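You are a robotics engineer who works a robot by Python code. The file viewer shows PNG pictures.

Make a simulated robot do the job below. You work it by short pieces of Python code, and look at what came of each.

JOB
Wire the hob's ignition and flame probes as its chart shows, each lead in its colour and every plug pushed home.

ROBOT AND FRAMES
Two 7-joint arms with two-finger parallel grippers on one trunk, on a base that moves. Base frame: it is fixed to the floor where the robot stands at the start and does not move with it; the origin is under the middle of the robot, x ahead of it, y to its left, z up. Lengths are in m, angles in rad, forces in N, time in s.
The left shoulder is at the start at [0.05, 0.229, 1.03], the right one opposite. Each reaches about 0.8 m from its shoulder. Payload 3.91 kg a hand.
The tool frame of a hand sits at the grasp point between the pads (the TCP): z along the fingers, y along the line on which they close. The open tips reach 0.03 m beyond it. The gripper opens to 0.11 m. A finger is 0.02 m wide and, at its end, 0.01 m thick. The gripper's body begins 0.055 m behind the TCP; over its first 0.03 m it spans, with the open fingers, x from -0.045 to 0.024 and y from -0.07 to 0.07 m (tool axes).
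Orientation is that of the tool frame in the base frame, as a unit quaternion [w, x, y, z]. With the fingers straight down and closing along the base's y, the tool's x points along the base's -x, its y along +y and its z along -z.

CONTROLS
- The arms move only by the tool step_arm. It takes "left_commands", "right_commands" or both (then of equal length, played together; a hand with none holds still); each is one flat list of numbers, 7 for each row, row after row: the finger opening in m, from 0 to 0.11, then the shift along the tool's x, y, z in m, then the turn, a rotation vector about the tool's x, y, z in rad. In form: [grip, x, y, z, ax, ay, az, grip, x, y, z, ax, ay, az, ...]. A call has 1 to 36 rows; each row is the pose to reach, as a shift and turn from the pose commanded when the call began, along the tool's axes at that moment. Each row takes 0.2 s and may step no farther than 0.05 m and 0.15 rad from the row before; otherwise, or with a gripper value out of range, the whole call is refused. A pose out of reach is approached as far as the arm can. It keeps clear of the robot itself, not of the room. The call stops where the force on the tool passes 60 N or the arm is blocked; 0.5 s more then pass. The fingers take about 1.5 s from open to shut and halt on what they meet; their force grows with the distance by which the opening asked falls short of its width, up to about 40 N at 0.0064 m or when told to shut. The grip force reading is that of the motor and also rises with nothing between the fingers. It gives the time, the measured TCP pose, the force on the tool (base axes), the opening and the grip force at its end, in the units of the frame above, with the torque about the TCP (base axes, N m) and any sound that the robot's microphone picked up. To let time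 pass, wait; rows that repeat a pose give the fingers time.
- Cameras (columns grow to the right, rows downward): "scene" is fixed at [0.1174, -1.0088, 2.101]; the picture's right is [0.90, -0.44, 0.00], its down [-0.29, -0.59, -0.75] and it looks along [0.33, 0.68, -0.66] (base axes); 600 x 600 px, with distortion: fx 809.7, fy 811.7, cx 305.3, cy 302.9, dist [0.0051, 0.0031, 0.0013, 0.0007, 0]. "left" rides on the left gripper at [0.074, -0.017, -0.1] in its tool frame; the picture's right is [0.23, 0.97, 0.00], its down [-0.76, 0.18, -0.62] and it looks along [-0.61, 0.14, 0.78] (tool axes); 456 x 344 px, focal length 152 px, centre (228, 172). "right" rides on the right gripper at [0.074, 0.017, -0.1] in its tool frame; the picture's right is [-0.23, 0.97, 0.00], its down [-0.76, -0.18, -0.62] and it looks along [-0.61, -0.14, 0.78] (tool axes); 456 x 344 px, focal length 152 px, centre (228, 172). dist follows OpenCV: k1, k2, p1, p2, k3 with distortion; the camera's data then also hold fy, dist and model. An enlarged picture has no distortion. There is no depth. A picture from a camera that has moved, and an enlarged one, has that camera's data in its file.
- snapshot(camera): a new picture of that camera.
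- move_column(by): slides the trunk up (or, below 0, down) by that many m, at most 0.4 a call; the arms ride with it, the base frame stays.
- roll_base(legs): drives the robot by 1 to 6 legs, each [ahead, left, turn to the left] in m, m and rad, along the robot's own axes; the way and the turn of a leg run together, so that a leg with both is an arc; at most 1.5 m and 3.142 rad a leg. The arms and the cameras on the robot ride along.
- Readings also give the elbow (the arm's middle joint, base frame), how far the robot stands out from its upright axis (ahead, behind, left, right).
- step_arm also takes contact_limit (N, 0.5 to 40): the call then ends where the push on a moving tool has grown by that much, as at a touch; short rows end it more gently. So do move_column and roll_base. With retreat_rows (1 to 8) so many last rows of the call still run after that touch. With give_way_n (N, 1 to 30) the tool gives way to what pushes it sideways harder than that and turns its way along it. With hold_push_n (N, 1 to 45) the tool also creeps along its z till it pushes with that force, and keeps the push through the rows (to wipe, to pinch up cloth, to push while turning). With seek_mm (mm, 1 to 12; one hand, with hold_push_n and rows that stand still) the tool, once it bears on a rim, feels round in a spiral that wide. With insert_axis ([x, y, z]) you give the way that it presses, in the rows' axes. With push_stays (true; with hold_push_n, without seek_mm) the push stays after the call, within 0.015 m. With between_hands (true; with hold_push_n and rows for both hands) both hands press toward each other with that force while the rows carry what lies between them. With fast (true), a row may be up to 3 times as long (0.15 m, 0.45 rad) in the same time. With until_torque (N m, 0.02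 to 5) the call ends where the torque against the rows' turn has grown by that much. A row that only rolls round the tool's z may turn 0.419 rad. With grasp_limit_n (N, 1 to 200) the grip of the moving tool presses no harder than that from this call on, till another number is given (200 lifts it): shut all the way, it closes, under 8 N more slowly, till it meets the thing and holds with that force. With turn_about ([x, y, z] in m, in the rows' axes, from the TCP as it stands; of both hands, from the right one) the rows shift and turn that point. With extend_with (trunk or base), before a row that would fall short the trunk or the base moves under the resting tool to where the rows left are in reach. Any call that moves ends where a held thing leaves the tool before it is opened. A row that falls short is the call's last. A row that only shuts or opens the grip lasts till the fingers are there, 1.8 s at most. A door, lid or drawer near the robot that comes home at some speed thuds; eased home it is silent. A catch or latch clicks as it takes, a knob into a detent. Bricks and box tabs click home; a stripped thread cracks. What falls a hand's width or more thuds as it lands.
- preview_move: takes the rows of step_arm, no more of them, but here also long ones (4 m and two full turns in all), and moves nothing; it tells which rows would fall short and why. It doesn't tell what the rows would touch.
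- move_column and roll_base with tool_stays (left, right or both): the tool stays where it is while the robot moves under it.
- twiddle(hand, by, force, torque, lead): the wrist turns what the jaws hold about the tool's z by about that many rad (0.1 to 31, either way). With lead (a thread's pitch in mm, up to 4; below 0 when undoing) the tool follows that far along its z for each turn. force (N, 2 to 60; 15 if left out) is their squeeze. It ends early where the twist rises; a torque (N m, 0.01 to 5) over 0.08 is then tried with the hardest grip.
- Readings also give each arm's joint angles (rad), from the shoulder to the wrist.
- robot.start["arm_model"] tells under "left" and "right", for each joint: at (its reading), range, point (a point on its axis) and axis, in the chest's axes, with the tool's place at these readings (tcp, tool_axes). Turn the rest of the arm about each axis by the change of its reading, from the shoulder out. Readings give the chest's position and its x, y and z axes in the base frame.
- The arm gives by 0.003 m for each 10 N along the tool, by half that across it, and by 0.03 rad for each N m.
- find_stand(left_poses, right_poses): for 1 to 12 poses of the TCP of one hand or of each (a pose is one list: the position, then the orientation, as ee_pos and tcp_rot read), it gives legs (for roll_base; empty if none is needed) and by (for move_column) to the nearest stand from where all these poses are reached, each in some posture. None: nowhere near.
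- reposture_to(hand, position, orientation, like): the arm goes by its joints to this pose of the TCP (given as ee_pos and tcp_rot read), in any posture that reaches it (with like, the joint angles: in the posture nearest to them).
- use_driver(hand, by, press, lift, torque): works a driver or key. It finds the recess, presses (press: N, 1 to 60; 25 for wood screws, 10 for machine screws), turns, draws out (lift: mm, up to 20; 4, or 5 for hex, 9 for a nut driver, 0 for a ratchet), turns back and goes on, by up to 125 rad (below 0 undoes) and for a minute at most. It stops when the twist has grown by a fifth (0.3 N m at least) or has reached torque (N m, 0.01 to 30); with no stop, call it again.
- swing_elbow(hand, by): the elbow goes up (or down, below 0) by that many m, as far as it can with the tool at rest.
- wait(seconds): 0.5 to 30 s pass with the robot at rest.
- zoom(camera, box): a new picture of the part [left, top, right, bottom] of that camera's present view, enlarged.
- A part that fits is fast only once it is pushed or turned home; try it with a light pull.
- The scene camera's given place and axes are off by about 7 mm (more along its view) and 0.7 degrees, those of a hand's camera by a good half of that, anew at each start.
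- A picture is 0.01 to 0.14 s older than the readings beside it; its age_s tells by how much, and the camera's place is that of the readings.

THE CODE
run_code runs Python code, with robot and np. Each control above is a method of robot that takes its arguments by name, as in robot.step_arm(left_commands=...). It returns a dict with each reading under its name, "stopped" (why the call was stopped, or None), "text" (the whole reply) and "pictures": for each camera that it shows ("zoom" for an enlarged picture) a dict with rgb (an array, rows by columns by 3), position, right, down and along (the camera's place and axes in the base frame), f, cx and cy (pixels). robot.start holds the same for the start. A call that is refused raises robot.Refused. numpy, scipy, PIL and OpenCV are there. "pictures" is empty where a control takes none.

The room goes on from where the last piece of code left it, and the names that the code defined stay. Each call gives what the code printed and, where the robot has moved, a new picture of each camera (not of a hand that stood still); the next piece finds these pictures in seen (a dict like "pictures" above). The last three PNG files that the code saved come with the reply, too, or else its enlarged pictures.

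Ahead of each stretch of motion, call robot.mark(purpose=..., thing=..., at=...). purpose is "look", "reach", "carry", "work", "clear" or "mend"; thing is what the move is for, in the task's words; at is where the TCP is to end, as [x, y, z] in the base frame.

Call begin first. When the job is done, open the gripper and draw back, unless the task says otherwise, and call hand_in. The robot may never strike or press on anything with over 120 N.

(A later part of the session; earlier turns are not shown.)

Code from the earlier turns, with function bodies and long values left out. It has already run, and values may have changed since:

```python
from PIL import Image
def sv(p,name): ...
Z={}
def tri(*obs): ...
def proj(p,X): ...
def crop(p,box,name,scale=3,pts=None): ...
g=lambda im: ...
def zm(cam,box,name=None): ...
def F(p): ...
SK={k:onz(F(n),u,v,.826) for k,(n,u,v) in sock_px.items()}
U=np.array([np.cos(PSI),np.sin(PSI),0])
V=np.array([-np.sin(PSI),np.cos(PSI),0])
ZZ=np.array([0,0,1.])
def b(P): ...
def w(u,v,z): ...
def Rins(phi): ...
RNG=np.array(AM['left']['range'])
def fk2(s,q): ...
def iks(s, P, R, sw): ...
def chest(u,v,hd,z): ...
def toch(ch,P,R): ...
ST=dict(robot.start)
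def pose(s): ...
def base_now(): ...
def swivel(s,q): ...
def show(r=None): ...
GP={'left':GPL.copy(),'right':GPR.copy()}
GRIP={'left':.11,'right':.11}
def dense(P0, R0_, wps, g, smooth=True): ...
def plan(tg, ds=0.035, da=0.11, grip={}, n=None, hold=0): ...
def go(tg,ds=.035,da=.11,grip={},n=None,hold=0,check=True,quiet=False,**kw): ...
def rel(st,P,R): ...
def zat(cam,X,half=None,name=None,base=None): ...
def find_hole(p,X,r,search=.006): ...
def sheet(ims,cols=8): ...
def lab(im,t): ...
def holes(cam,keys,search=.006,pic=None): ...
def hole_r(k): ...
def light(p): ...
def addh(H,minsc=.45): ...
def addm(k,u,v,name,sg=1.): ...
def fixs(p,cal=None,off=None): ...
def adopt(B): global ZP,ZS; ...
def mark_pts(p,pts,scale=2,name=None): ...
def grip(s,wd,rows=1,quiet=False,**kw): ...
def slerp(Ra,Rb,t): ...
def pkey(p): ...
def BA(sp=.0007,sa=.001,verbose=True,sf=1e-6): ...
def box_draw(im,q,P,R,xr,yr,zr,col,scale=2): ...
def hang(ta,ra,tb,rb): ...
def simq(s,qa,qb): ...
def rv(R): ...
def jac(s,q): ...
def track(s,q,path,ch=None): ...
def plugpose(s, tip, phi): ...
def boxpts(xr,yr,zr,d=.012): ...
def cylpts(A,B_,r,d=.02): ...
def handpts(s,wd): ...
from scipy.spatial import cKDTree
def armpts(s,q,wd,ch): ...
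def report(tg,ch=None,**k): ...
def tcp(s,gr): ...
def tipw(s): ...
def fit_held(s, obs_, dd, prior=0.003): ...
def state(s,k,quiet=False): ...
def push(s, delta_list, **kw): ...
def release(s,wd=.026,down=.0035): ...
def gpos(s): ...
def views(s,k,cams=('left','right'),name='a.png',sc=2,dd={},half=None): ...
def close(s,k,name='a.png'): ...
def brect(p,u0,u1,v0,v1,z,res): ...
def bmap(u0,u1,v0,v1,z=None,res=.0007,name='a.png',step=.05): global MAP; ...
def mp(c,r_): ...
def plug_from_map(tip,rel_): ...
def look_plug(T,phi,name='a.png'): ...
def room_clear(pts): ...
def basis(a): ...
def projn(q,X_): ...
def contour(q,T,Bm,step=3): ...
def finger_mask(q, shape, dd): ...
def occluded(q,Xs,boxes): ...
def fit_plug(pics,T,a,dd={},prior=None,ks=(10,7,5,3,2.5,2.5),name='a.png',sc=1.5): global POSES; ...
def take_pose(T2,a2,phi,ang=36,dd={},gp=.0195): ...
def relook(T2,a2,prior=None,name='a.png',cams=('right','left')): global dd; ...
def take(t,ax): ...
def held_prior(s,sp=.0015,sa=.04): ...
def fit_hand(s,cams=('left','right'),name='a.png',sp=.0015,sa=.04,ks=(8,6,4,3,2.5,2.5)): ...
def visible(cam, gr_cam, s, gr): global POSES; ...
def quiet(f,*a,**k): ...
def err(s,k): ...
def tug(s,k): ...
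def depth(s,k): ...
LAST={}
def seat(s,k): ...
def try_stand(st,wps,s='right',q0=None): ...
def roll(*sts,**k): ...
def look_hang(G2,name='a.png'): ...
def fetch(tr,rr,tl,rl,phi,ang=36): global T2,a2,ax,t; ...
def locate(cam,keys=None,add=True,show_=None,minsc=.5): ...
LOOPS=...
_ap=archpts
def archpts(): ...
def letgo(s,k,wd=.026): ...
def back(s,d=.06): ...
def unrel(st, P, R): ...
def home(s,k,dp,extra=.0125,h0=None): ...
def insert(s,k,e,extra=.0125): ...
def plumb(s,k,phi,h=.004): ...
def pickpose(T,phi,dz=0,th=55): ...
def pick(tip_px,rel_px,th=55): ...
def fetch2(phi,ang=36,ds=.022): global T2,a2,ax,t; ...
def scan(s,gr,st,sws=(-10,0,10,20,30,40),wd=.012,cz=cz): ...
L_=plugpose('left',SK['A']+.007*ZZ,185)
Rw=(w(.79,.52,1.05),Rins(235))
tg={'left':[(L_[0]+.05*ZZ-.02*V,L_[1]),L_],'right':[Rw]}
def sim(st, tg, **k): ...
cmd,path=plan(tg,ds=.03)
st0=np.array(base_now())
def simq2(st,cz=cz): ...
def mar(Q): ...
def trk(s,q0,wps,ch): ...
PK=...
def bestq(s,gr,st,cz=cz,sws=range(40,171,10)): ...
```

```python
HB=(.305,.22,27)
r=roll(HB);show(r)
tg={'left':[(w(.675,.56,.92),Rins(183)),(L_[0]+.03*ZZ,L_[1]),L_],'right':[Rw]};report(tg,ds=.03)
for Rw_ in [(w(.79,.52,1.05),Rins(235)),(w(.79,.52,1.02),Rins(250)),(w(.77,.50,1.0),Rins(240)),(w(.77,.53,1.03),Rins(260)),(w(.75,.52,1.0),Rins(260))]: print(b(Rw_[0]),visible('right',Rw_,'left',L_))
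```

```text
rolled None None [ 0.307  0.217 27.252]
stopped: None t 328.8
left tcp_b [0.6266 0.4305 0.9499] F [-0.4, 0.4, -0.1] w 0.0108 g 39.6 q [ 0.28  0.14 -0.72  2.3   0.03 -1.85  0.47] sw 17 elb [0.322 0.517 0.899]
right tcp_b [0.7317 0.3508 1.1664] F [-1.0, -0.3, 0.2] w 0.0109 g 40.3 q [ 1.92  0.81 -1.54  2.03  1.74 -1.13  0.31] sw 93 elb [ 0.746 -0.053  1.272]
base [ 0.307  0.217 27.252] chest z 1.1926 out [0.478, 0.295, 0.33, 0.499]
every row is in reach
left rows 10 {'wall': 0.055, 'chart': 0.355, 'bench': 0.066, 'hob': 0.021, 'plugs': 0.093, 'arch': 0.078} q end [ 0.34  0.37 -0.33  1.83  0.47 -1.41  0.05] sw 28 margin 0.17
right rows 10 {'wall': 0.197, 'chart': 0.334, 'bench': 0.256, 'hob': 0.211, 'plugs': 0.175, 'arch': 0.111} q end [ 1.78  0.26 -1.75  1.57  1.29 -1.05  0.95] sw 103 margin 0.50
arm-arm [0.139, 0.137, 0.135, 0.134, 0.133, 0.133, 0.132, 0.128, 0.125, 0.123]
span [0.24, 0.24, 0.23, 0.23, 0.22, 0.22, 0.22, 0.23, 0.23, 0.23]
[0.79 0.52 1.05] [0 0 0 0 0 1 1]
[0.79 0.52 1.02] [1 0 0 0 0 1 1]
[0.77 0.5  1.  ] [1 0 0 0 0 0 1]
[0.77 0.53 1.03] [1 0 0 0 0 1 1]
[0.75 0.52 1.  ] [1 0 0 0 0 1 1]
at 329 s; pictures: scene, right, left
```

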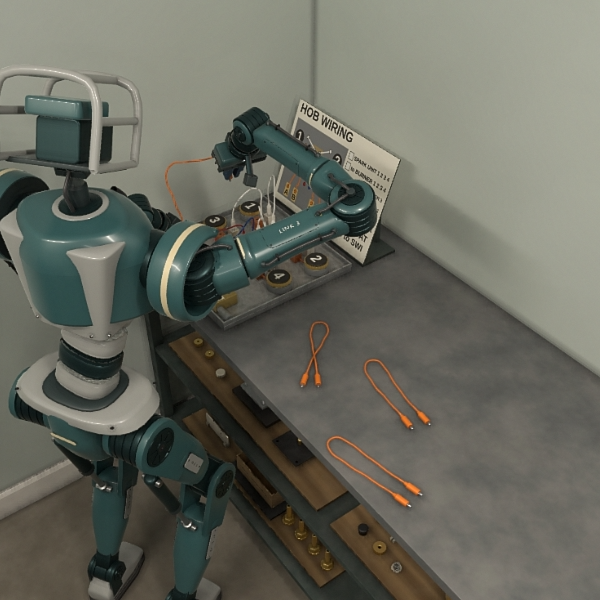

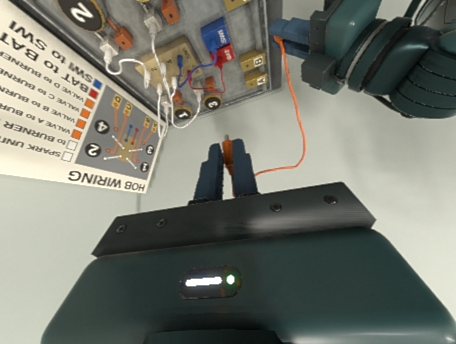

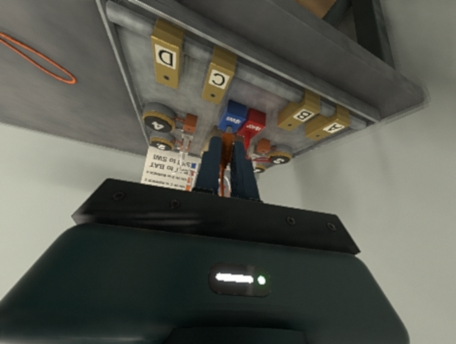

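```python
Rw=(w(.78,.47,.995),Rins(238));print(visible('right',Rw,'left',L_))
tg={'left':[(w(.675,.56,.92),Rins(183)),(L_[0]+.03*ZZ,L_[1]),L_],'right':[Rw]};report(tg,ds=.03)
r=go(tg,ds=.03)
dd={c:locate(c) for c in('left','right')};fit_hand('left');e=err('left','A')
```

```text
[1 1 0 0 0 0 1]
every row is in reach
left rows 10 {'wall': 0.055, 'chart': 0.355, 'bench': 0.066, 'hob': 0.021, 'plugs': 0.093, 'arch': 0.078} q end [ 0.34  0.37 -0.33  1.83  0.47 -1.41  0.05] sw 28 margin 0.17
right rows 10 {'wall': 0.247, 'chart': 0.324, 'bench': 0.201, 'hob': 0.156, 'plugs': 0.119, 'arch': 0.08} q end [ 1.68  0.43 -1.78  1.78  1.12 -1.    1.  ] sw 101 margin 0.49
arm-arm [0.138, 0.135, 0.133, 0.13, 0.128, 0.128, 0.13, 0.132, 0.133, 0.133]
span [0.24, 0.23, 0.22, 0.22, 0.21, 0.21, 0.21, 0.22, 0.22, 0.22]
stopped: None t 332.3
left tcp_b [0.6838 0.6219 0.8764] F [0.6, -0.8, 0.2] w 0.0108 g 40.1 q [ 0.33  0.38 -0.33  1.83  0.47 -1.39  0.05] sw 29 elb [0.298 0.594 0.922]
right tcp_b [0.7671 0.453  1.0118] F [0.6, -0.2, -0.6] w 0.0109 g 40.5 q [ 1.67  0.43 -1.78  1.79  1.12 -1.    1.  ] sw 100 elb [0.763 0.071 1.219]
base [ 0.307  0.217 27.309] chest z 1.1931 out [0.549, 0.295, 0.405, 0.399]
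left located by [('A', 0.4), ('B', 0.2)] shift mm [-0.04 -0.05  0.43]
right located by [('A', 1.0), ('B', 1.1), ('o3', 0.4), ('o1', 0.5), ('o2', 1.2), ('o4', 0.9)] shift mm [ 0.08  0.78 -0.12]
plug tip [0.6963 0.6228 0.8313] axis [-0.018  0.004 -1.   ] inliers 91/113 sd [0.44 0.24 0.2 ] [0.5 0.6]
left held tip [15.3 -0.  45.3] was [15.9  0.  44.3] angle 35.4 was 34.2 ay 0.007
left A tip-socket mm [-0.86  1.85  6.53]
at 332 s; pictures: scene, right, left, a.png
```

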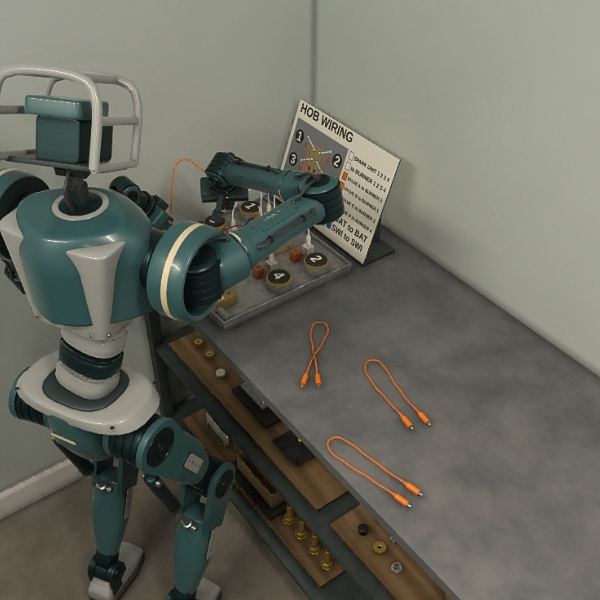

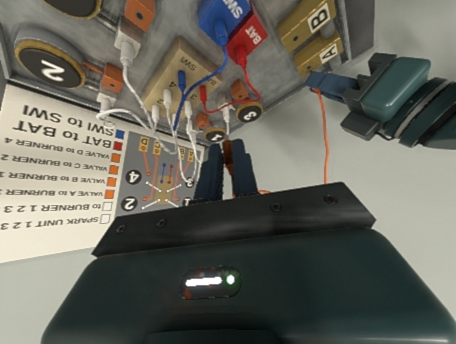

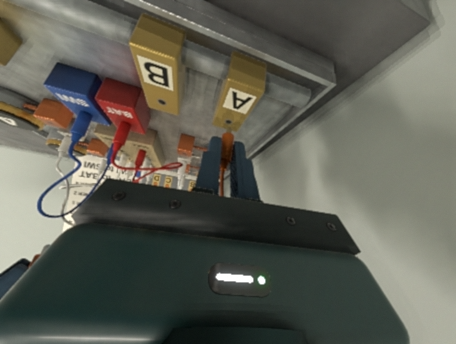

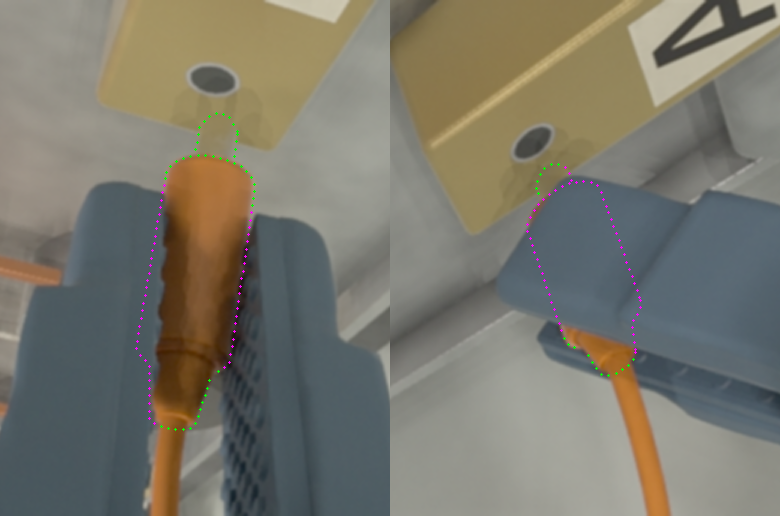

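```python
ok=seat('left','A');close('left','A')
```

```text
left A tip-socket mm [-0.86  1.85  6.54]
left A tip-socket mm [ 1.41 -0.11  3.13]
left A tip-socket mm [-0.54 -0.13  3.08]
stopped: stopped in row 4 (left hand): the force on the tool changed by as much as was asked; the commanded pose now lies on the row's line, as far along as the tool got | F [-1.5  0.9 -0.6] T [0.03, 0.09, 0.0] w 0.0108 {}
depth mm 1.1 [ 0.1  0.  -1.1] None
ON THE RIM
CHECK
at 335 s; pictures: scene, left, a.png
```

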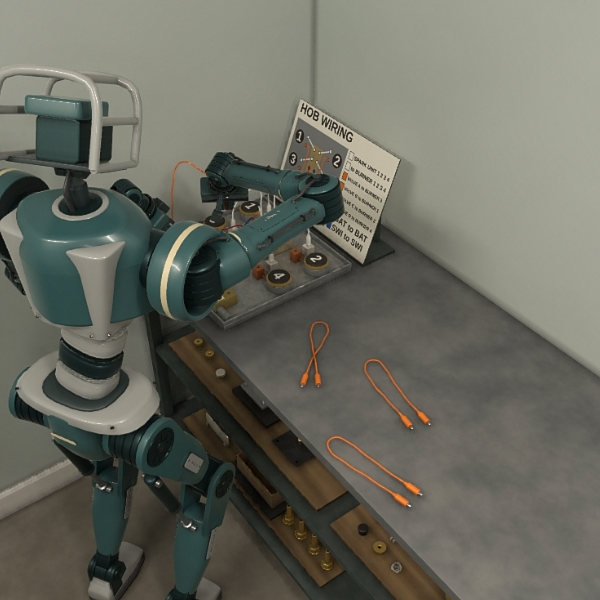

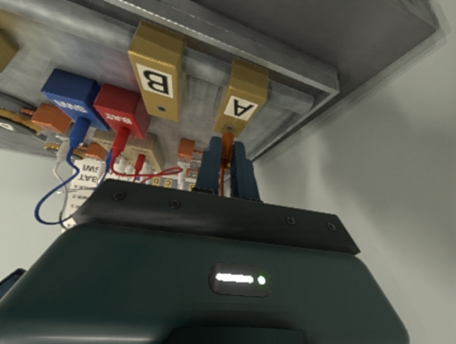

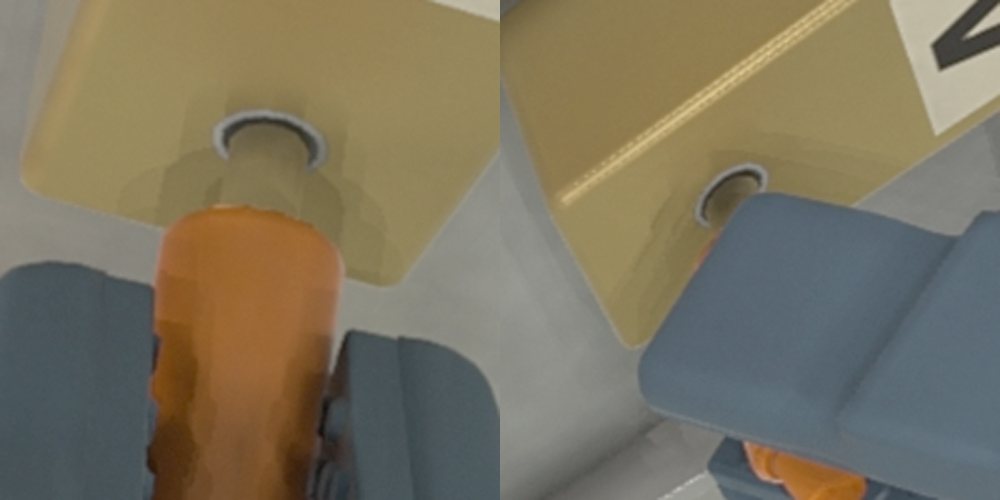

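```python
dp=depth('left','A');print(dp,b(LAST['e']))
r=push('left',[-.0003*U-ZZ*z for z in (.002,.004,.006,.008)],contact_limit=14)
dp=depth('left','A');print(dp,b(LAST['e']),r.get('heard'))
if dp>.003: ok=home('left','A',dp,h0=r.get('heard'));print(ok)
close('left','A')
```

```text
0.0010990716619001528 [ 0.0001  0.     -0.0011]
stopped: None | F [-5.6  0.1  5.9] T [0.0, 0.18, 0.01] w 0.0108 {}
0.0037296942276346945 [-0.0001  0.0001 -0.0037] None
stopped: None | F [-5.4 -0.1 21.1] T [0.02, -0.06, 0.04] w 0.0108 {'heard': 'snap'}
depth mm 9.7 [ 0.8 -0.1 -9.7] snap
stopped: None | F [-1.4 -2.8 -2.8] T [-0.1, 0.04, 0.0] w 0.0108 {}
pull -2.8 N: depth mm 9.2 None
False
at 339 s; pictures: scene, left, a.png
```

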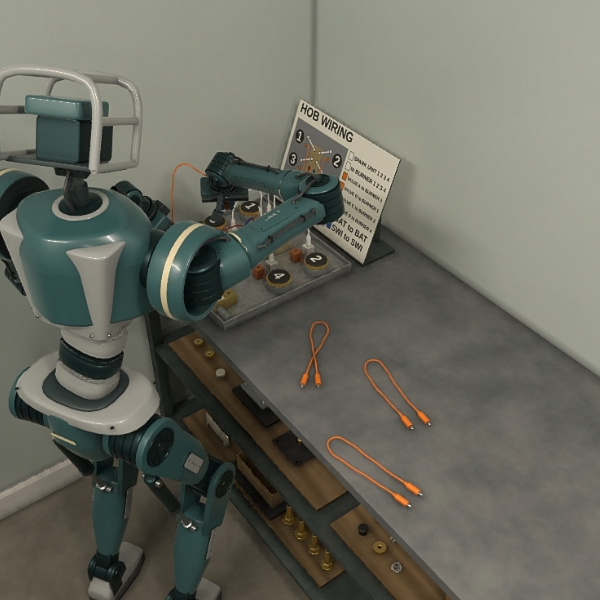

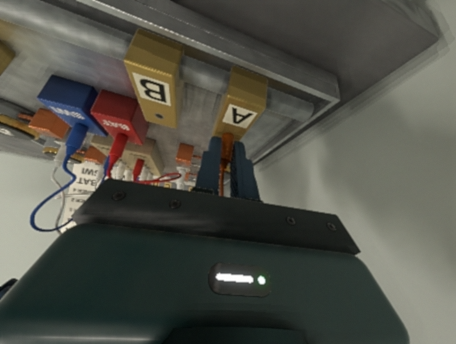

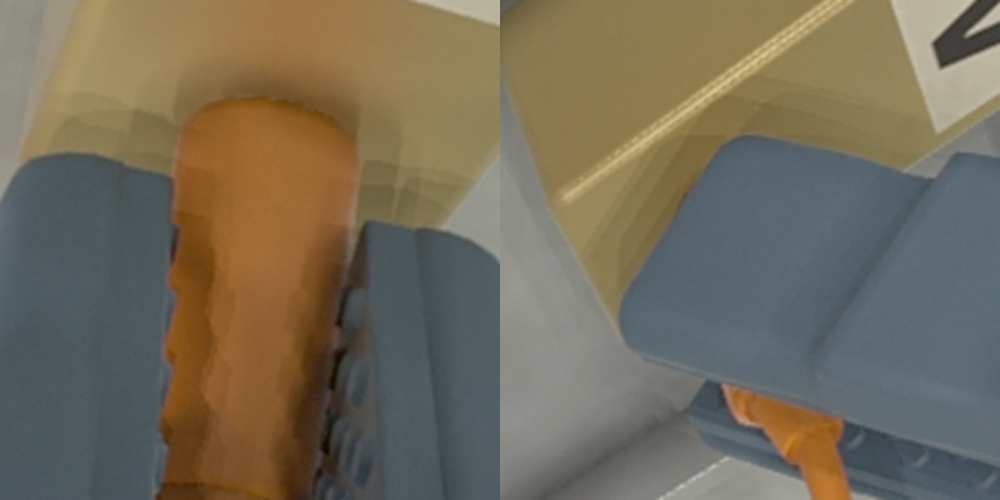

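```python
letgo('left','A');print(depth('left','A'))
G_,R_=gpos('left')
for ph_ in (215,230):
    Rr_=plugpose('right',SK['o3']+.007*ZZ,ph_)
    tg={'left':[(G_-.04*R_[:,2],R_),(w(.635,.605,.93),R_)],'right':[(Rr_[0]+.09*ZZ-.015*V,Rr_[1]),(Rr_[0]+.03*ZZ,Rr_[1]),Rr_]};report(tg,ds=.025)
zm('right',[150,0,330,135],'hr');sv(Z['hr'],'a.png')
zm('left',[20,110,220,260],'hl');sv(Z['hl'],'b.png')
```

```text
released None 0.026 [-0.1, 0.0, 0.1] None
0.012684391349070179
every row is in reach
left rows 10 {'wall': 0.047, 'chart': 0.352, 'bench': 0.051, 'hob': 0.005, 'plugs': 0.005, 'arch': 0.087} q end [ 0.28  0.47 -0.24  2.16  0.56 -1.65  0.15] sw 31 margin 0.35
right rows 10 {'wall': 0.125, 'chart': 0.247, 'bench': 0.065, 'hob': 0.019, 'plugs': 0.025, 'arch': 0.002} q end [ 1.38 -0.12 -1.87  0.98  0.94 -0.97  1.28] sw 99 margin 0.28
arm-arm [0.134, 0.122, 0.101, 0.087, 0.074, 0.055, 0.052, 0.057, 0.048, 0.045]
span [0.22, 0.21, 0.19, 0.18, 0.17, 0.17, 0.17, 0.18, 0.19, 0.19]
every row is in reach
left rows 10 {'wall': 0.047, 'chart': 0.352, 'bench': 0.051, 'hob': 0.005, 'plugs': 0.005, 'arch': 0.087} q end [ 0.28  0.47 -0.24  2.16  0.56 -1.65  0.15] sw 31 margin 0.35
right rows 10 {'wall': 0.139, 'chart': 0.245, 'bench': 0.065, 'hob': 0.019, 'plugs': 0.022, 'arch': 0.001} q end [ 1.39 -0.02 -1.86  1.06  1.01 -0.82  1.  ] sw 99 margin 0.38
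arm-arm [0.135, 0.127, 0.109, 0.096, 0.087, 0.083, 0.078, 0.075, 0.074, 0.074]
span [0.22, 0.21, 0.19, 0.18, 0.17, 0.17, 0.17, 0.18, 0.19, 0.2]
at 340 s; pictures: scene, left, a.png, b.png
```

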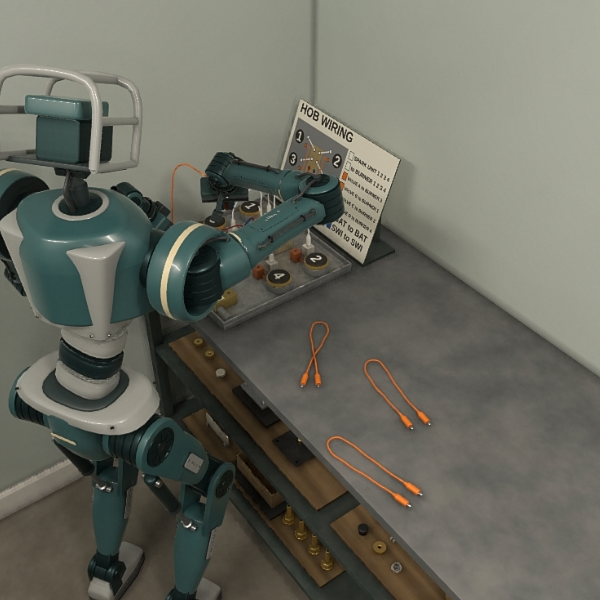

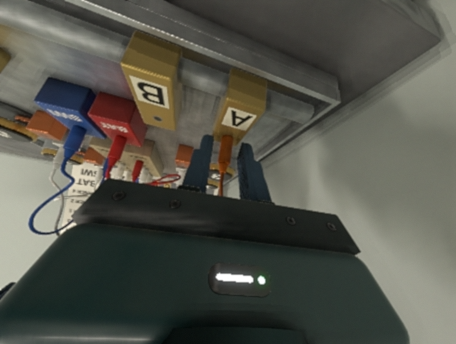

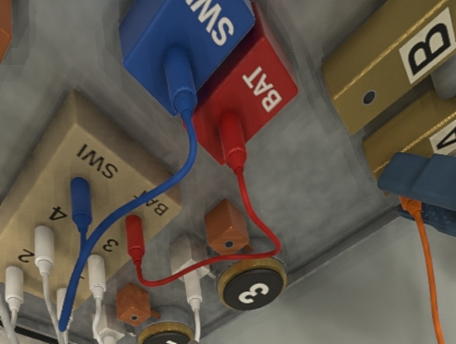

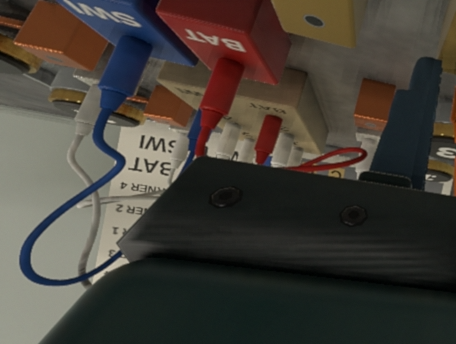

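```python
def curve3(qa,pa,qb,pb,n=12):
    # match two pixel polylines of one cable, monotonically, by ray distance
    def rs(p,n):
        p=np.array(p,float);c=np.r_[0,np.cumsum(np.linalg.norm(np.diff(p,axis=0),axis=1))];t=np.linspace(0,c[-1],n);return np.c_[np.interp(t,c,p[:,0]),np.interp(t,c,p[:,1])]
    A=rs(pa,40);B=rs(pb,40);Xs=np.zeros((40,40,3));C=np.zeros((40,40))
    for i in range(40):
        for j in range(40):
            X,e=tri((qa,*A[i]),(qb,*B[j]));Xs[i,j]=X;C[i,j]=np.sum(e)
    D=np.full((41,41),1e9);D[0,0]=0
    for i in range(40):
        for j in range(40): D[i+1,j+1]=C[i,j]+min(D[i,j],D[i,j+1]+.0002,D[i+1,j]+.0002)
    i=j=40;o=[]
    while i>0 and j>0:
        o.append((Xs[i-1,j-1],C[i-1,j-1]));k=np.argmin([D[i-1,j-1],D[i-1,j],D[i,j-1]]);i,j=[(i-1,j-1),(i-1,j),(i,j-1)][k]
    o=o[::-1];o=[o[k] for k in np.linspace(0,len(o)-1,n).astype(int)]
    print([b(x[0]).round(3).tolist() for x in o],'res max %.4f'%max(x[1] for x in o));return [x[0] for x in o]
bl=curve3(F('hr'),[(184,113),(192,140),(187,168),(160,190),(120,212),(92,238),(76,275),(63,330),(72,295),(82,255),(83,230)],F('hl'),[(105,115),(98,140),(120,160),(108,175),(70,203),(35,235),(24,262),(42,282),(85,278),(125,250),(172,183),(193,150)])
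rd=curve3(F('hr'),[(238,170),(243,198),(258,220),(277,244),(272,254),(245,256),(205,264),(175,278),(148,285),(139,265)],F('hl'),[(207,130),(203,155),(240,170),(305,166),(335,153),(360,150),(364,158),(335,168),(290,175),(262,168)])
```

```text
[[0.76, 0.465, 0.861], [0.763, 0.469, 0.875], [0.776, 0.468, 0.884], [0.787, 0.456, 0.896], [0.795, 0.443, 0.911], [0.801, 0.435, 0.929], [0.812, 0.435, 0.939], [0.832, 0.441, 0.943], [0.84, 0.449, 0.93], [0.846, 0.455, 0.911], [0.844, 0.461, 0.885], [0.847, 0.465, 0.858]] res max 0.0025
[[0.76, 0.507, 0.86], [0.762, 0.51, 0.873], [0.764, 0.528, 0.876], [0.767, 0.539, 0.871], [0.771, 0.556, 0.865], [0.776, 0.573, 0.854], [0.785, 0.574, 0.858], [0.794, 0.554, 0.866], [0.809, 0.539, 0.868], [0.827, 0.535, 0.866], [0.852, 0.529, 0.862], [0.848, 0.509, 0.861]] res max 0.0017
at 340 s; pictures: none, as the robot has not moved
```

```python
LOOPS[1]=rd;LOOPS[2]=bl
def loopclear(s,gr,wd=.012):
    P=gr[0]-gr[1]@GP[s];T_=cKDTree(P+handpts(s,wd)@gr[1].T)
    return [round(float(T_.query(np.vstack([np.linspace(a_,b_,6) for a_,b_ in zip(L[:-1],L[1:])]))[0].min()),3) for L in LOOPS]+[round(float(T_.query(np.array(_ap()))[0].min()),3)]
for ph_ in (205,215,225,235,245):
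    print(ph_,loopclear('right',plugpose('right',SK['o3']-.01*ZZ,ph_)),loopclear('right',plugpose('right',SK['o3']+.05*ZZ,ph_)))
```

```text
205 [0.134, 0.003, 0.029, 0.04] [0.154, 0.026, 0.069, 0.034]
215 [0.126, 0.002, 0.025, 0.038] [0.142, 0.027, 0.061, 0.032]
225 [0.118, 0.001, 0.027, 0.036] [0.129, 0.029, 0.053, 0.029]
235 [0.106, 0.002, 0.027, 0.033] [0.119, 0.03, 0.046, 0.028]
245 [0.093, 0.003, 0.016, 0.029] [0.111, 0.029, 0.044, 0.026]
at 340 s; pictures: none, as the robot has not moved
```

```python
Rr_=plugpose('right',SK['o3']+.007*ZZ,228)
tg={'left':[(G_-.04*R_[:,2],R_),(w(.63,.60,.93),R_)],'right':[(Rr_[0]+.09*ZZ-.015*V,Rr_[1]),(Rr_[0]+.03*ZZ,Rr_[1]),Rr_]};report(tg,ds=.025)
robot.mark(purpose='carry',thing='orange plug to burner 3',at=tcp('right',Rr_))
r=go(tg,ds=.025)
dd={c:locate(c) for c in('left','right')};fit_hand('right',sp=.002,ks=(12,8,6,4,3,2.5));e=err('right','o3')
```

```text
every row is in reach
left rows 10 {'wall': 0.049, 'chart': 0.352, 'bench': 0.051, 'hob': 0.005, 'plugs': 0.005, 'arch': 0.072} q end [ 0.26  0.47 -0.24  2.19  0.55 -1.65  0.16] sw 31 margin 0.33
right rows 10 {'wall': 0.139, 'chart': 0.245, 'bench': 0.065, 'hob': 0.019, 'plugs': 0.022, 'arch': 0.002} q end [ 1.39 -0.03 -1.86  1.05  1.   -0.84  1.05] sw 99 margin 0.37
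arm-arm [0.135, 0.126, 0.108, 0.095, 0.086, 0.081, 0.078, 0.076, 0.074, 0.073]
span [0.22, 0.21, 0.19, 0.18, 0.17, 0.17, 0.17, 0.18, 0.19, 0.2]
stopped: None t 342.9
left tcp_b [0.618  0.5984 0.9469] F [0.1, 0.2, -0.1] w 0.026 g 0.1 q [ 0.27  0.47 -0.24  2.19  0.55 -1.66  0.16] sw 31 elb [0.268 0.605 0.932]
right tcp_b [0.801  0.5629 0.872 ] F [0.2, -0.8, -0.1] w 0.0109 g 40.1 q [ 1.37 -0.02 -1.84  1.06  0.97 -0.84  1.04] sw 97 elb [0.713 0.197 1.126]
base [ 0.307  0.217 27.309] chest z 1.1944 out [0.626, 0.295, 0.431, 0.295]
left located by [('B', 0.1), ('C', 1.5), ('D', 0.5), ('o4', 0.8)] shift mm [-0.75  0.07  1.8 ]
right located by [('o3', 0.2)] shift mm [-0.08 -0.56 -1.05]
plug tip [0.8159 0.579  0.829 ] axis [ 0.001  0.005 -1.   ] inliers 76/83 sd [0.48 0.53 0.43] [1.3 0.5]
right held tip [ 7.3  0.  49.9] was [ 7.7  0.  48.1] angle 34.9 was 34.9 ay -0.003
right o3 tip-socket mm [0.71 0.98 4.21]
at 343 s; pictures: scene, right, left, a.png
```

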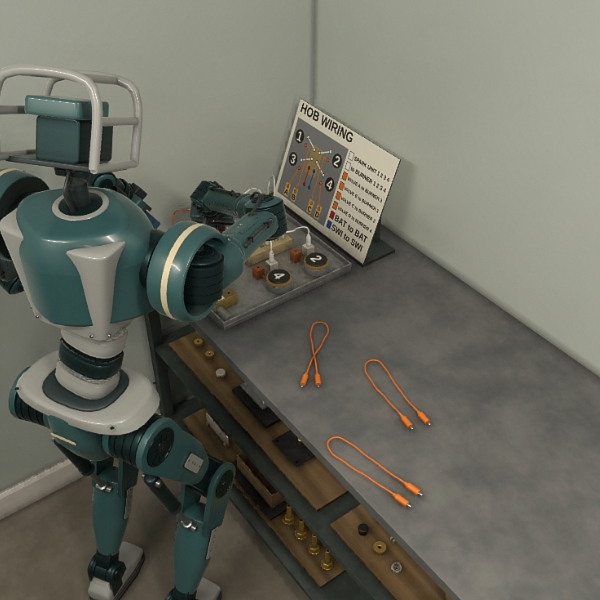

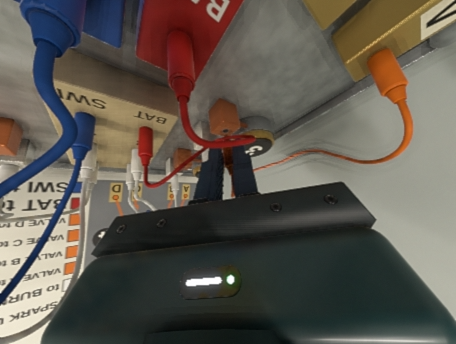

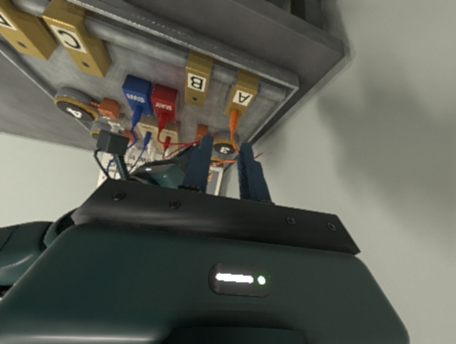

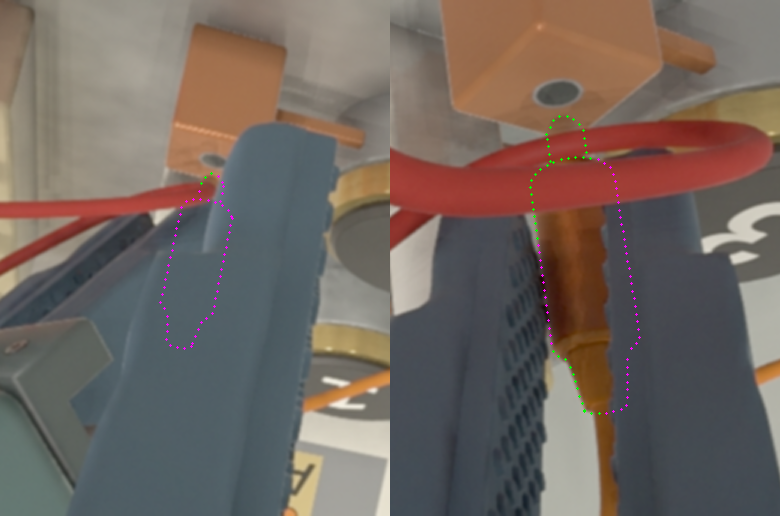

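```python
T_,a_=tipw('right')
p1=zat('right',SK['o3']+.006*ZZ-dd['right'],half=29,name='c1');p2=zat('left',SK['o3']+.006*ZZ-dd['left'],half=29,name='c2')
Image.fromarray(np.hstack([crop(g(p['rgb']),[128,72,328,272],None,2.6) for p in(p1,p2)])).save('a.png')
print(proj(F(p1),T_),proj(F(p1),SK['o3']-dd['right']))
```

```text
[228.6649 164.6666] [221.952  133.6788]
at 343 s; pictures: a.png
```

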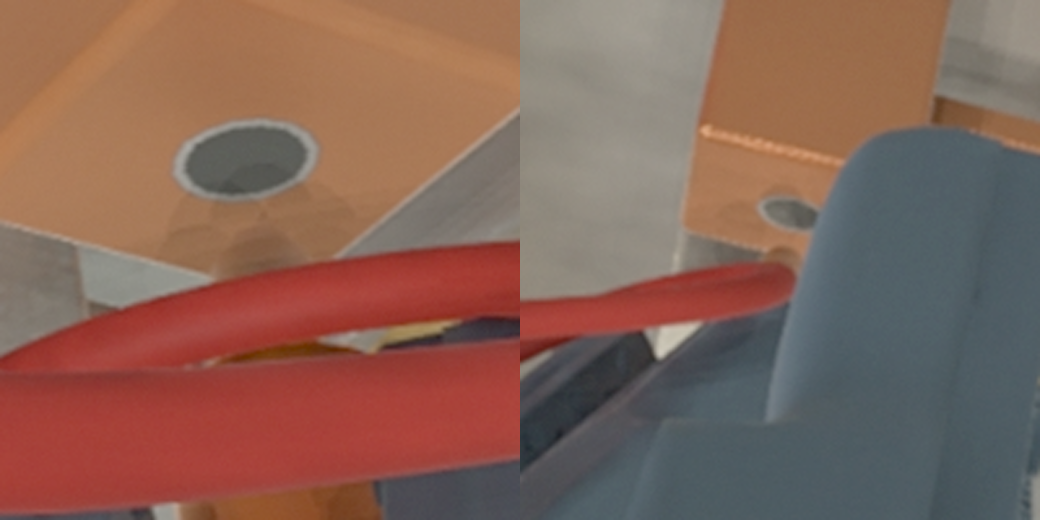

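```python
q1=dict(F(p1));q1['position']=np.array(q1['position'])+dd['right'];q2=dict(F(p2));q2['position']=np.array(q2['position'])+dd['left']
Xc,er=tri((q1,228.8,176.2),(q2,228.3,176));Xh_,eh=tri((q1,128+246/2.6,72+159/2.6),(q2,128+(790-520)/2.6,72+213/2.6))
print('ball centre - hole',(b(Xc-Xh_)*1000).round(1),er,'hole - SK',(b(Xh_-SK['o3'])*1000).round(1),eh)
```

```text
ball centre - hole [0.4 0.2 6.7] [0.0002590702039721163, 0.00025907020397210193] hole - SK [-0.3 -0.1  0.2] [5.8995322688920574e-05, 5.899532268844206e-05]
at 343 s; pictures: none, as the robot has not moved
```

```python
e=.0005*U+.0005*V+.0042*ZZ
ok=insert('right','o3',e);print(ok);close('right','o3')
```

```text
stopped: None | F [-0.3 -0.6  4. ] T [0.1, -0.07, -0.01] w 0.0109 {}
depth mm 4.1 [ 0.2  0.5 -4.1] None
stopped: None | F [-1.3 -6.  19.8] T [0.17, -0.18, -0.04] w 0.0109 {'heard': 'snap'}
depth mm 10.6 [  1.3   0.9 -10.6] snap
stopped: None | F [-0.2 -0.1 -5.5] T [-0.09, 0.06, -0.02] w 0.0109 {}
pull -5.5 N: depth mm 10.2 None
True
at 348 s; pictures: scene, right, a.png
```

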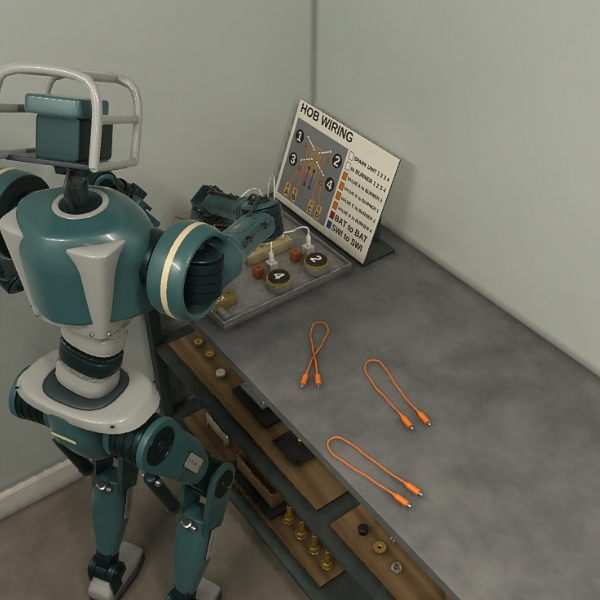

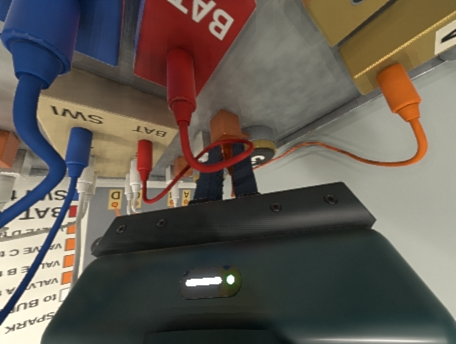

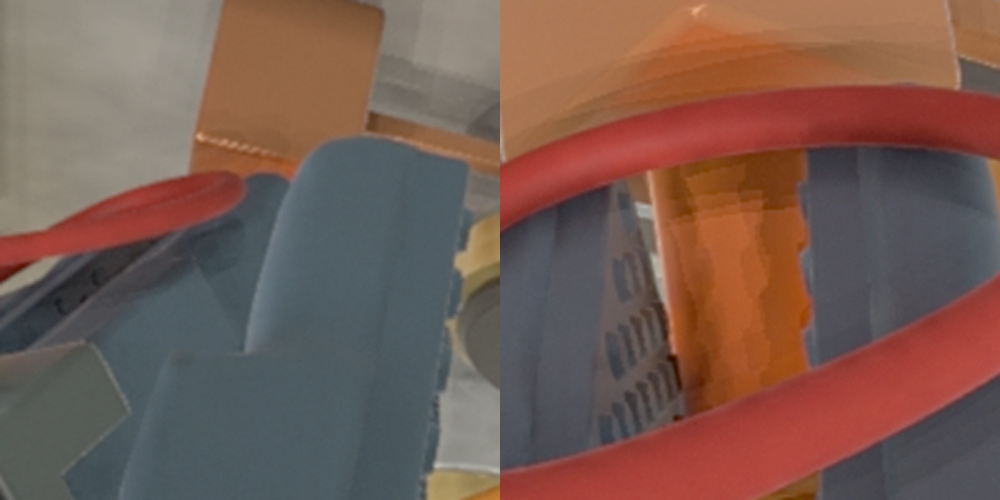

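```python
letgo('right','o3',.026);back('right',.06)
zm('right',[150,40,400,200],'hr');sv(Z['hr'],'a.png')
T,phi=PK['Y'];Gp,Rp=pickpose(T,phi,.025)
G_,R_=gpos('right');print(b(G_))
tg={'right':[(w(.765,.47,1.0),slerp(R_,Rp,.1)),(w(.75,.27,1.0),slerp(R_,Rp,.55)),(Gp+.06*ZZ,Rp),(Gp,Rp)],'left':[(w(.63,.52,.94),Rins(178)),(w(.66,.33,.94),Rins(162))]}
report(tg,ds=.045,da=.14,grip={'right':.03,'left':.04})
```

```text
released None 0.0257 [-0.5, 0.4, 0.2] None
back None [-0.9, 0.1, 0.8] None
[0.791  0.5516 0.8881]
every row is in reach
left rows 18 {'wall': 0.048, 'chart': 0.411, 'bench': 0.136, 'hob': 0.095, 'plugs': 0.085, 'arch': 0.118} q end [ 0.41  0.05 -0.87  2.18  0.27 -1.78  0.28] sw 20 margin 0.21
right rows 18 {'wall': 0.167, 'chart': 0.278, 'bench': 0.026, 'hob': 0.062, 'plugs': 0.042, 'arch': 0.017} q end [ 1.38  0.83 -2.15  1.62  1.66 -1.78  0.28] sw 116 margin 0.12
arm-arm [0.07, 0.076, 0.082, 0.09, 0.104, 0.116, 0.128, 0.136, 0.144, 0.148, 0.153, 0.161, 0.168, 0.172, 0.173, 0.164, 0.151, 0.147]
span [0.17, 0.16, 0.16, 0.17, 0.18, 0.18, 0.2, 0.21, 0.22, 0.24, 0.25, 0.27, 0.29, 0.31, 0.33, 0.35, 0.35, 0.35]
at 350 s; pictures: scene, right, a.png
```

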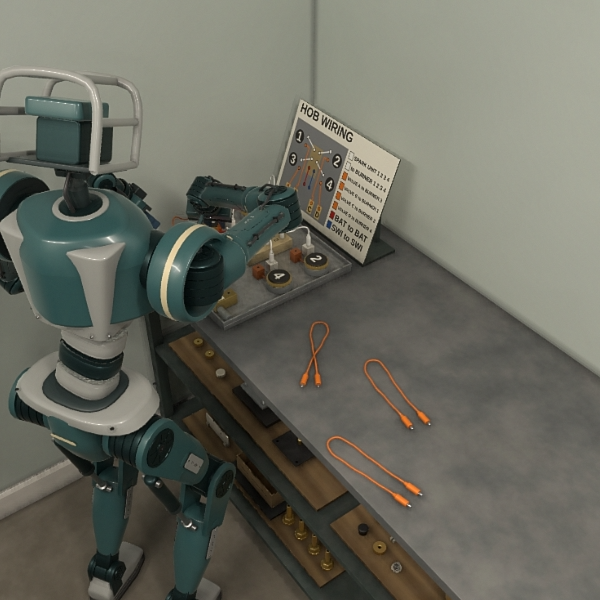

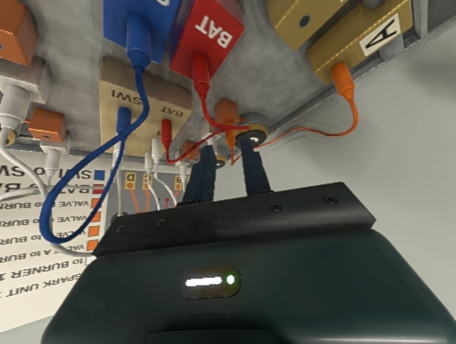

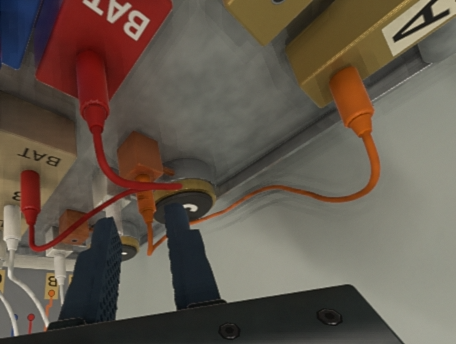

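```python
tg['right']=[(w(.775,.53,.96),R_)]+tg['right']
report(tg,ds=.045,da=.14,grip={'right':.026,'left':.04})
robot.mark(purpose='reach',thing='orange lead (valve B to burner 1)',at=tcp('right',(Gp,Rp)))
r=go(tg,ds=.045,da=.14,grip={'right':.026,'left':.04})
look_plug(T,phi)
zm('scene',[170,165,335,330],'hob0');sv(Z['hob0'],'b.png')
```

```text
every row is in reach
left rows 18 {'wall': 0.048, 'chart': 0.411, 'bench': 0.136, 'hob': 0.095, 'plugs': 0.085, 'arch': 0.118} q end [ 0.41  0.05 -0.87  2.18  0.27 -1.78  0.28] sw 20 margin 0.21
right rows 18 {'wall': 0.164, 'chart': 0.28, 'bench': 0.026, 'hob': 0.064, 'plugs': 0.045, 'arch': 0.021} q end [ 1.38  0.83 -2.15  1.62  1.66 -1.78  0.28] sw 116 margin 0.12
arm-arm [0.068, 0.069, 0.074, 0.086, 0.101, 0.113, 0.125, 0.134, 0.142, 0.147, 0.152, 0.16, 0.167, 0.171, 0.173, 0.164, 0.151, 0.147]
span [0.17, 0.16, 0.16, 0.16, 0.17, 0.18, 0.19, 0.2, 0.22, 0.23, 0.25, 0.27, 0.29, 0.31, 0.33, 0.35, 0.35, 0.35]
stopped: None t 354.3
left tcp_b [0.6496 0.3337 0.9569] F [0.4, 0.1, -1.1] w 0.0401 g 0.0 q [ 0.4   0.05 -0.86  2.18  0.27 -1.76  0.27] sw 20 elb [0.366 0.506 0.914]
right tcp_b [0.7261 0.0268 0.8297] F [0.1, 0.5, -0.2] w 0.0257 g 0.2 q [ 1.35  0.83 -2.12  1.61  1.65 -1.78  0.28] sw 115 elb [ 0.745 -0.064  1.139]
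base [ 0.307  0.217 27.309] chest z 1.1942 out [0.475, 0.295, 0.303, 0.52]
at 354 s; pictures: scene, right, left, a.png, b.png
```

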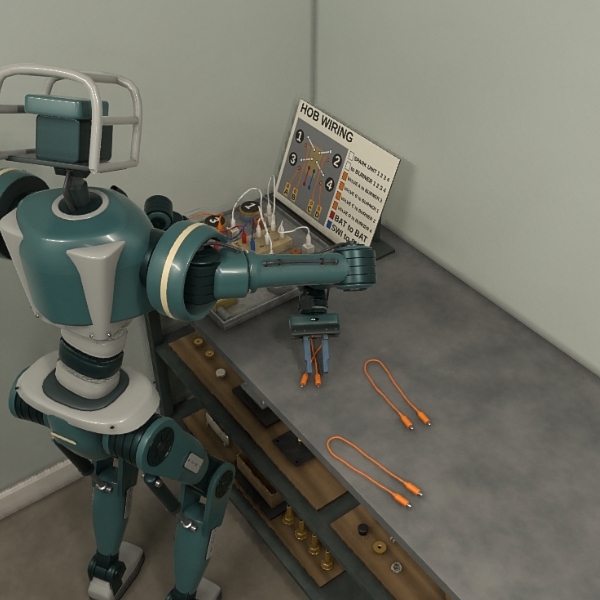

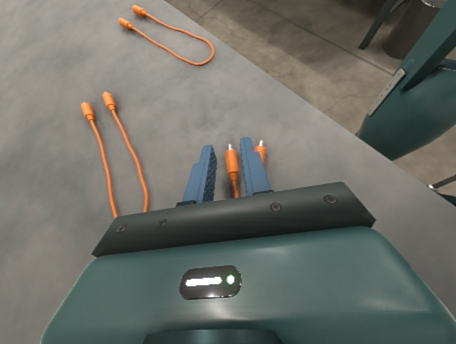

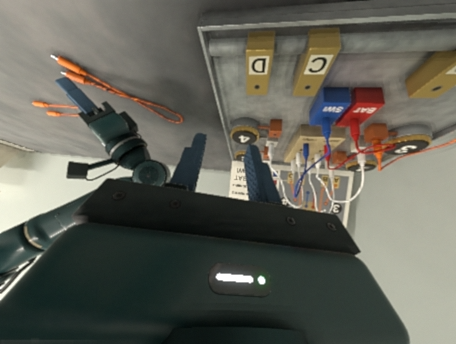

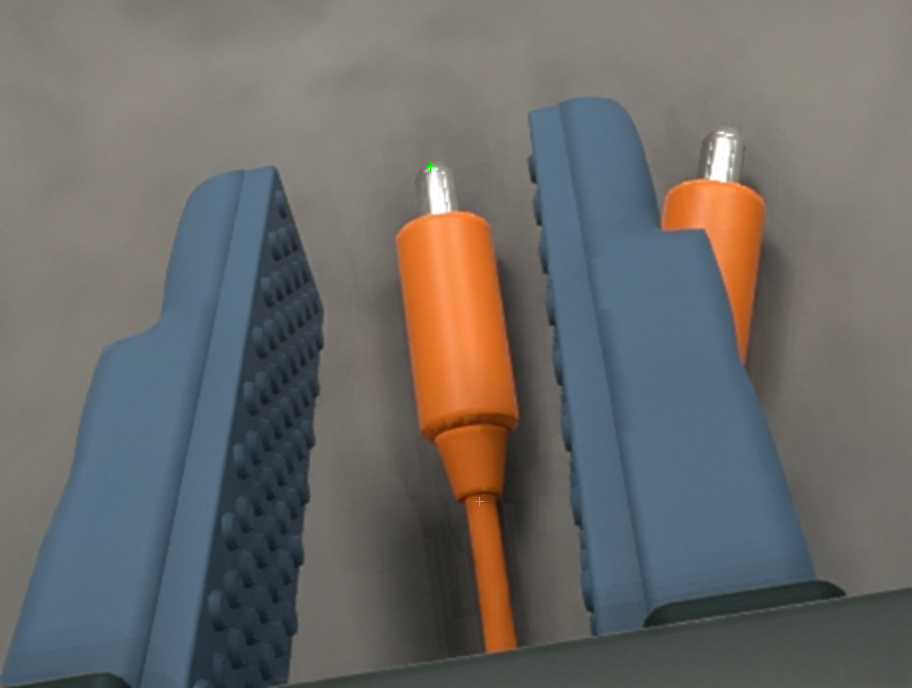

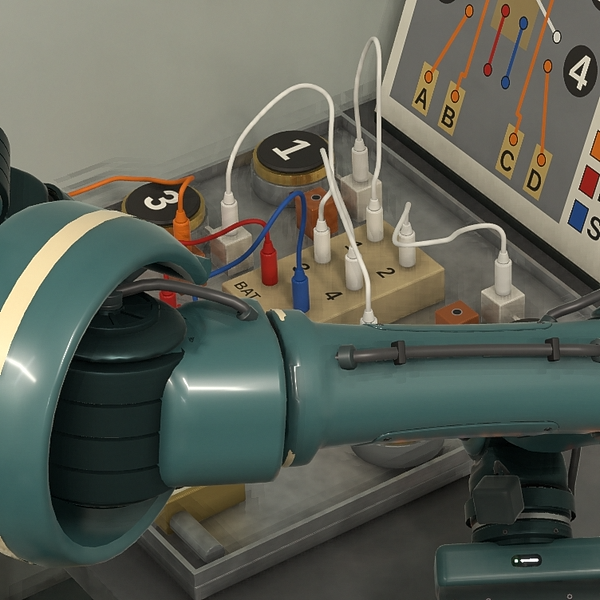

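```python
GRIP['right']=.021
G,R,a=pick((435,164),(483,496),55)
G0,R0g=gpos('right');Rb=Rins(262);Rt=slerp(R0g,Rb,.95)
wpR=[(G0+.03*ZZ,R0g),(w(.745,.07,.93),slerp(R0g,Rt,.35)),(w(.765,.16,1.08),slerp(R0g,Rt,.8)),(w(.755,.19,1.235),Rt)]
tg={'right':wpR};report(tg,ds=.03,da=.11)
scan('left',(w(.76,.23,.885),Rins(160)),base_now(),sws=(10,20,30,40))
```

```text
tip [ 0.7031 -0.012   0.7874] L 0.0452 phi 237.8
down: None
width 0.0107 grip 39.7 F [0.8, -0.3, -0.1]
C1 z 0.7833
{'tip': array([0.0086, 0.    , 0.0495]), 'ax': array([0.5744, 0.    , 0.8186])}
every row is in reach
right rows 19 {'wall': 0.518, 'chart': 9.0, 'bench': 0.014, 'hob': 9.0, 'plugs': 0.203, 'arch': 0.197} q end [ 2.12  1.23 -1.41  2.    2.1  -1.56 -0.01] sw 75 margin 0.21
arm-arm [0.15, 0.147, 0.151, 0.163, 0.166, 0.172, 0.173, 0.172, 0.173, 0.178, 0.186, 0.186, 0.185, 0.189, 0.198, 0.209, 0.222, 0.235, 0.241]
(np.float64(0.3065611172229189), np.float64(0.2171757845779215), np.float64(27.30898915571283)) 10: wall 0.236 m 0.11 | 20: wall 0.213 m 0.18 | 30: wall 0.184 m 0.24 | 40: wall 0.160 m 0.29
at 357 s; pictures: scene, right, a.png
```

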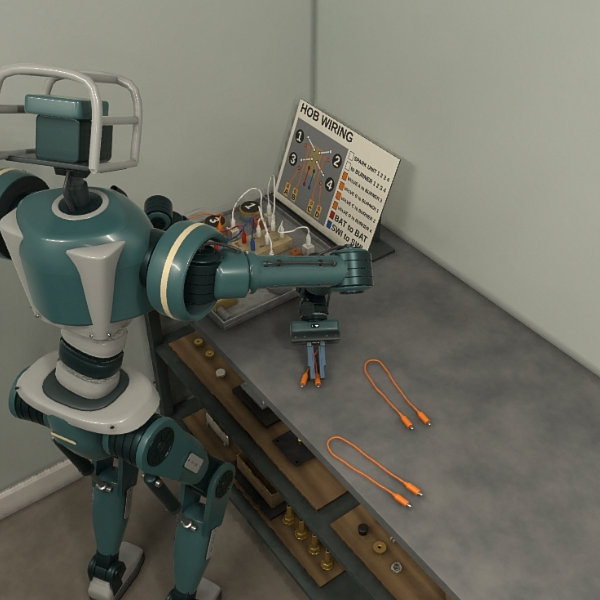

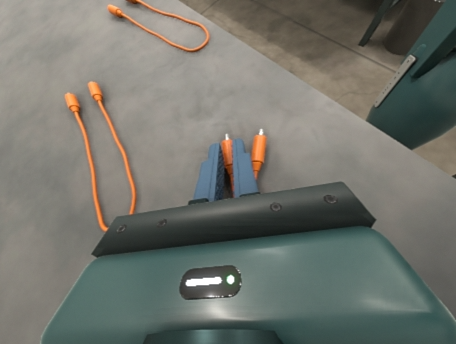

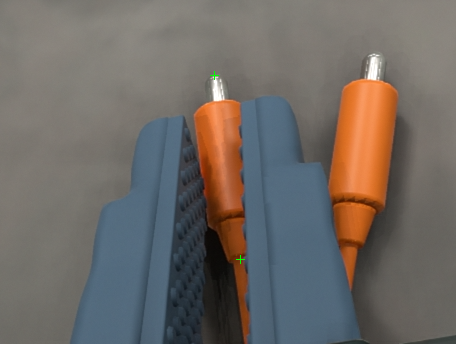

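```python
tg={'right':wpR,'left':[(w(.675,.275,.925),Rins(160))]}
robot.mark(purpose='carry',thing='orange lead (valve B to burner 1)',at=tcp('right',wpR[-1]))
r=go(tg,ds=.028,da=.11,quiet=True);print(r['stopped'])
```

```text
None
at 361 s; pictures: scene, right, left
```

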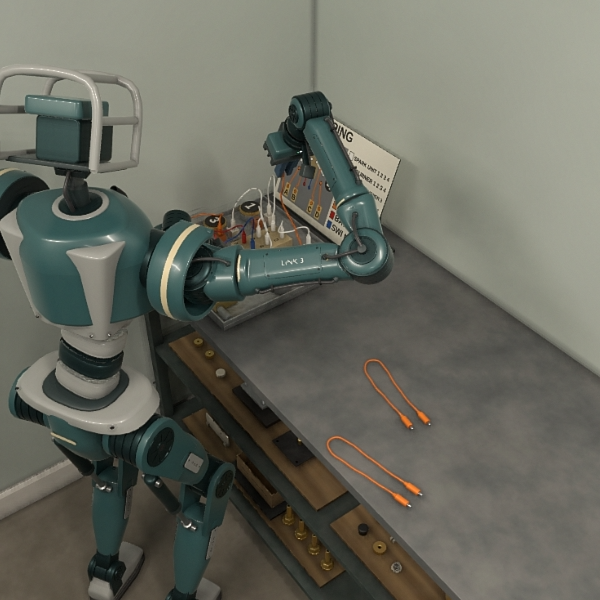

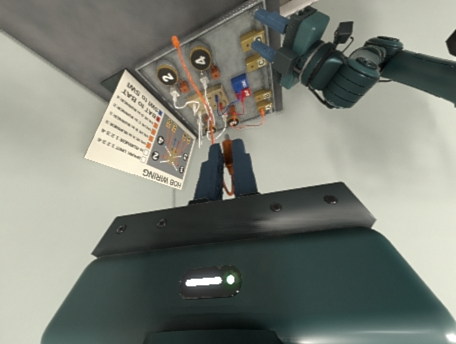

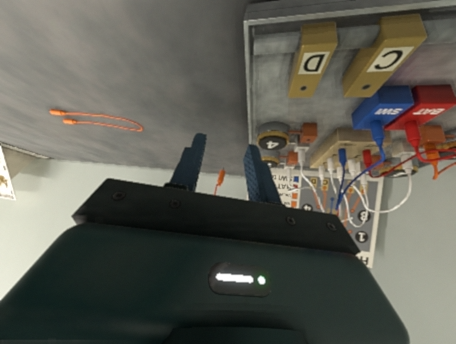

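```python
look_hang(w(.765,.235,.88))
```

```text
at 364 s; pictures: a.png
```

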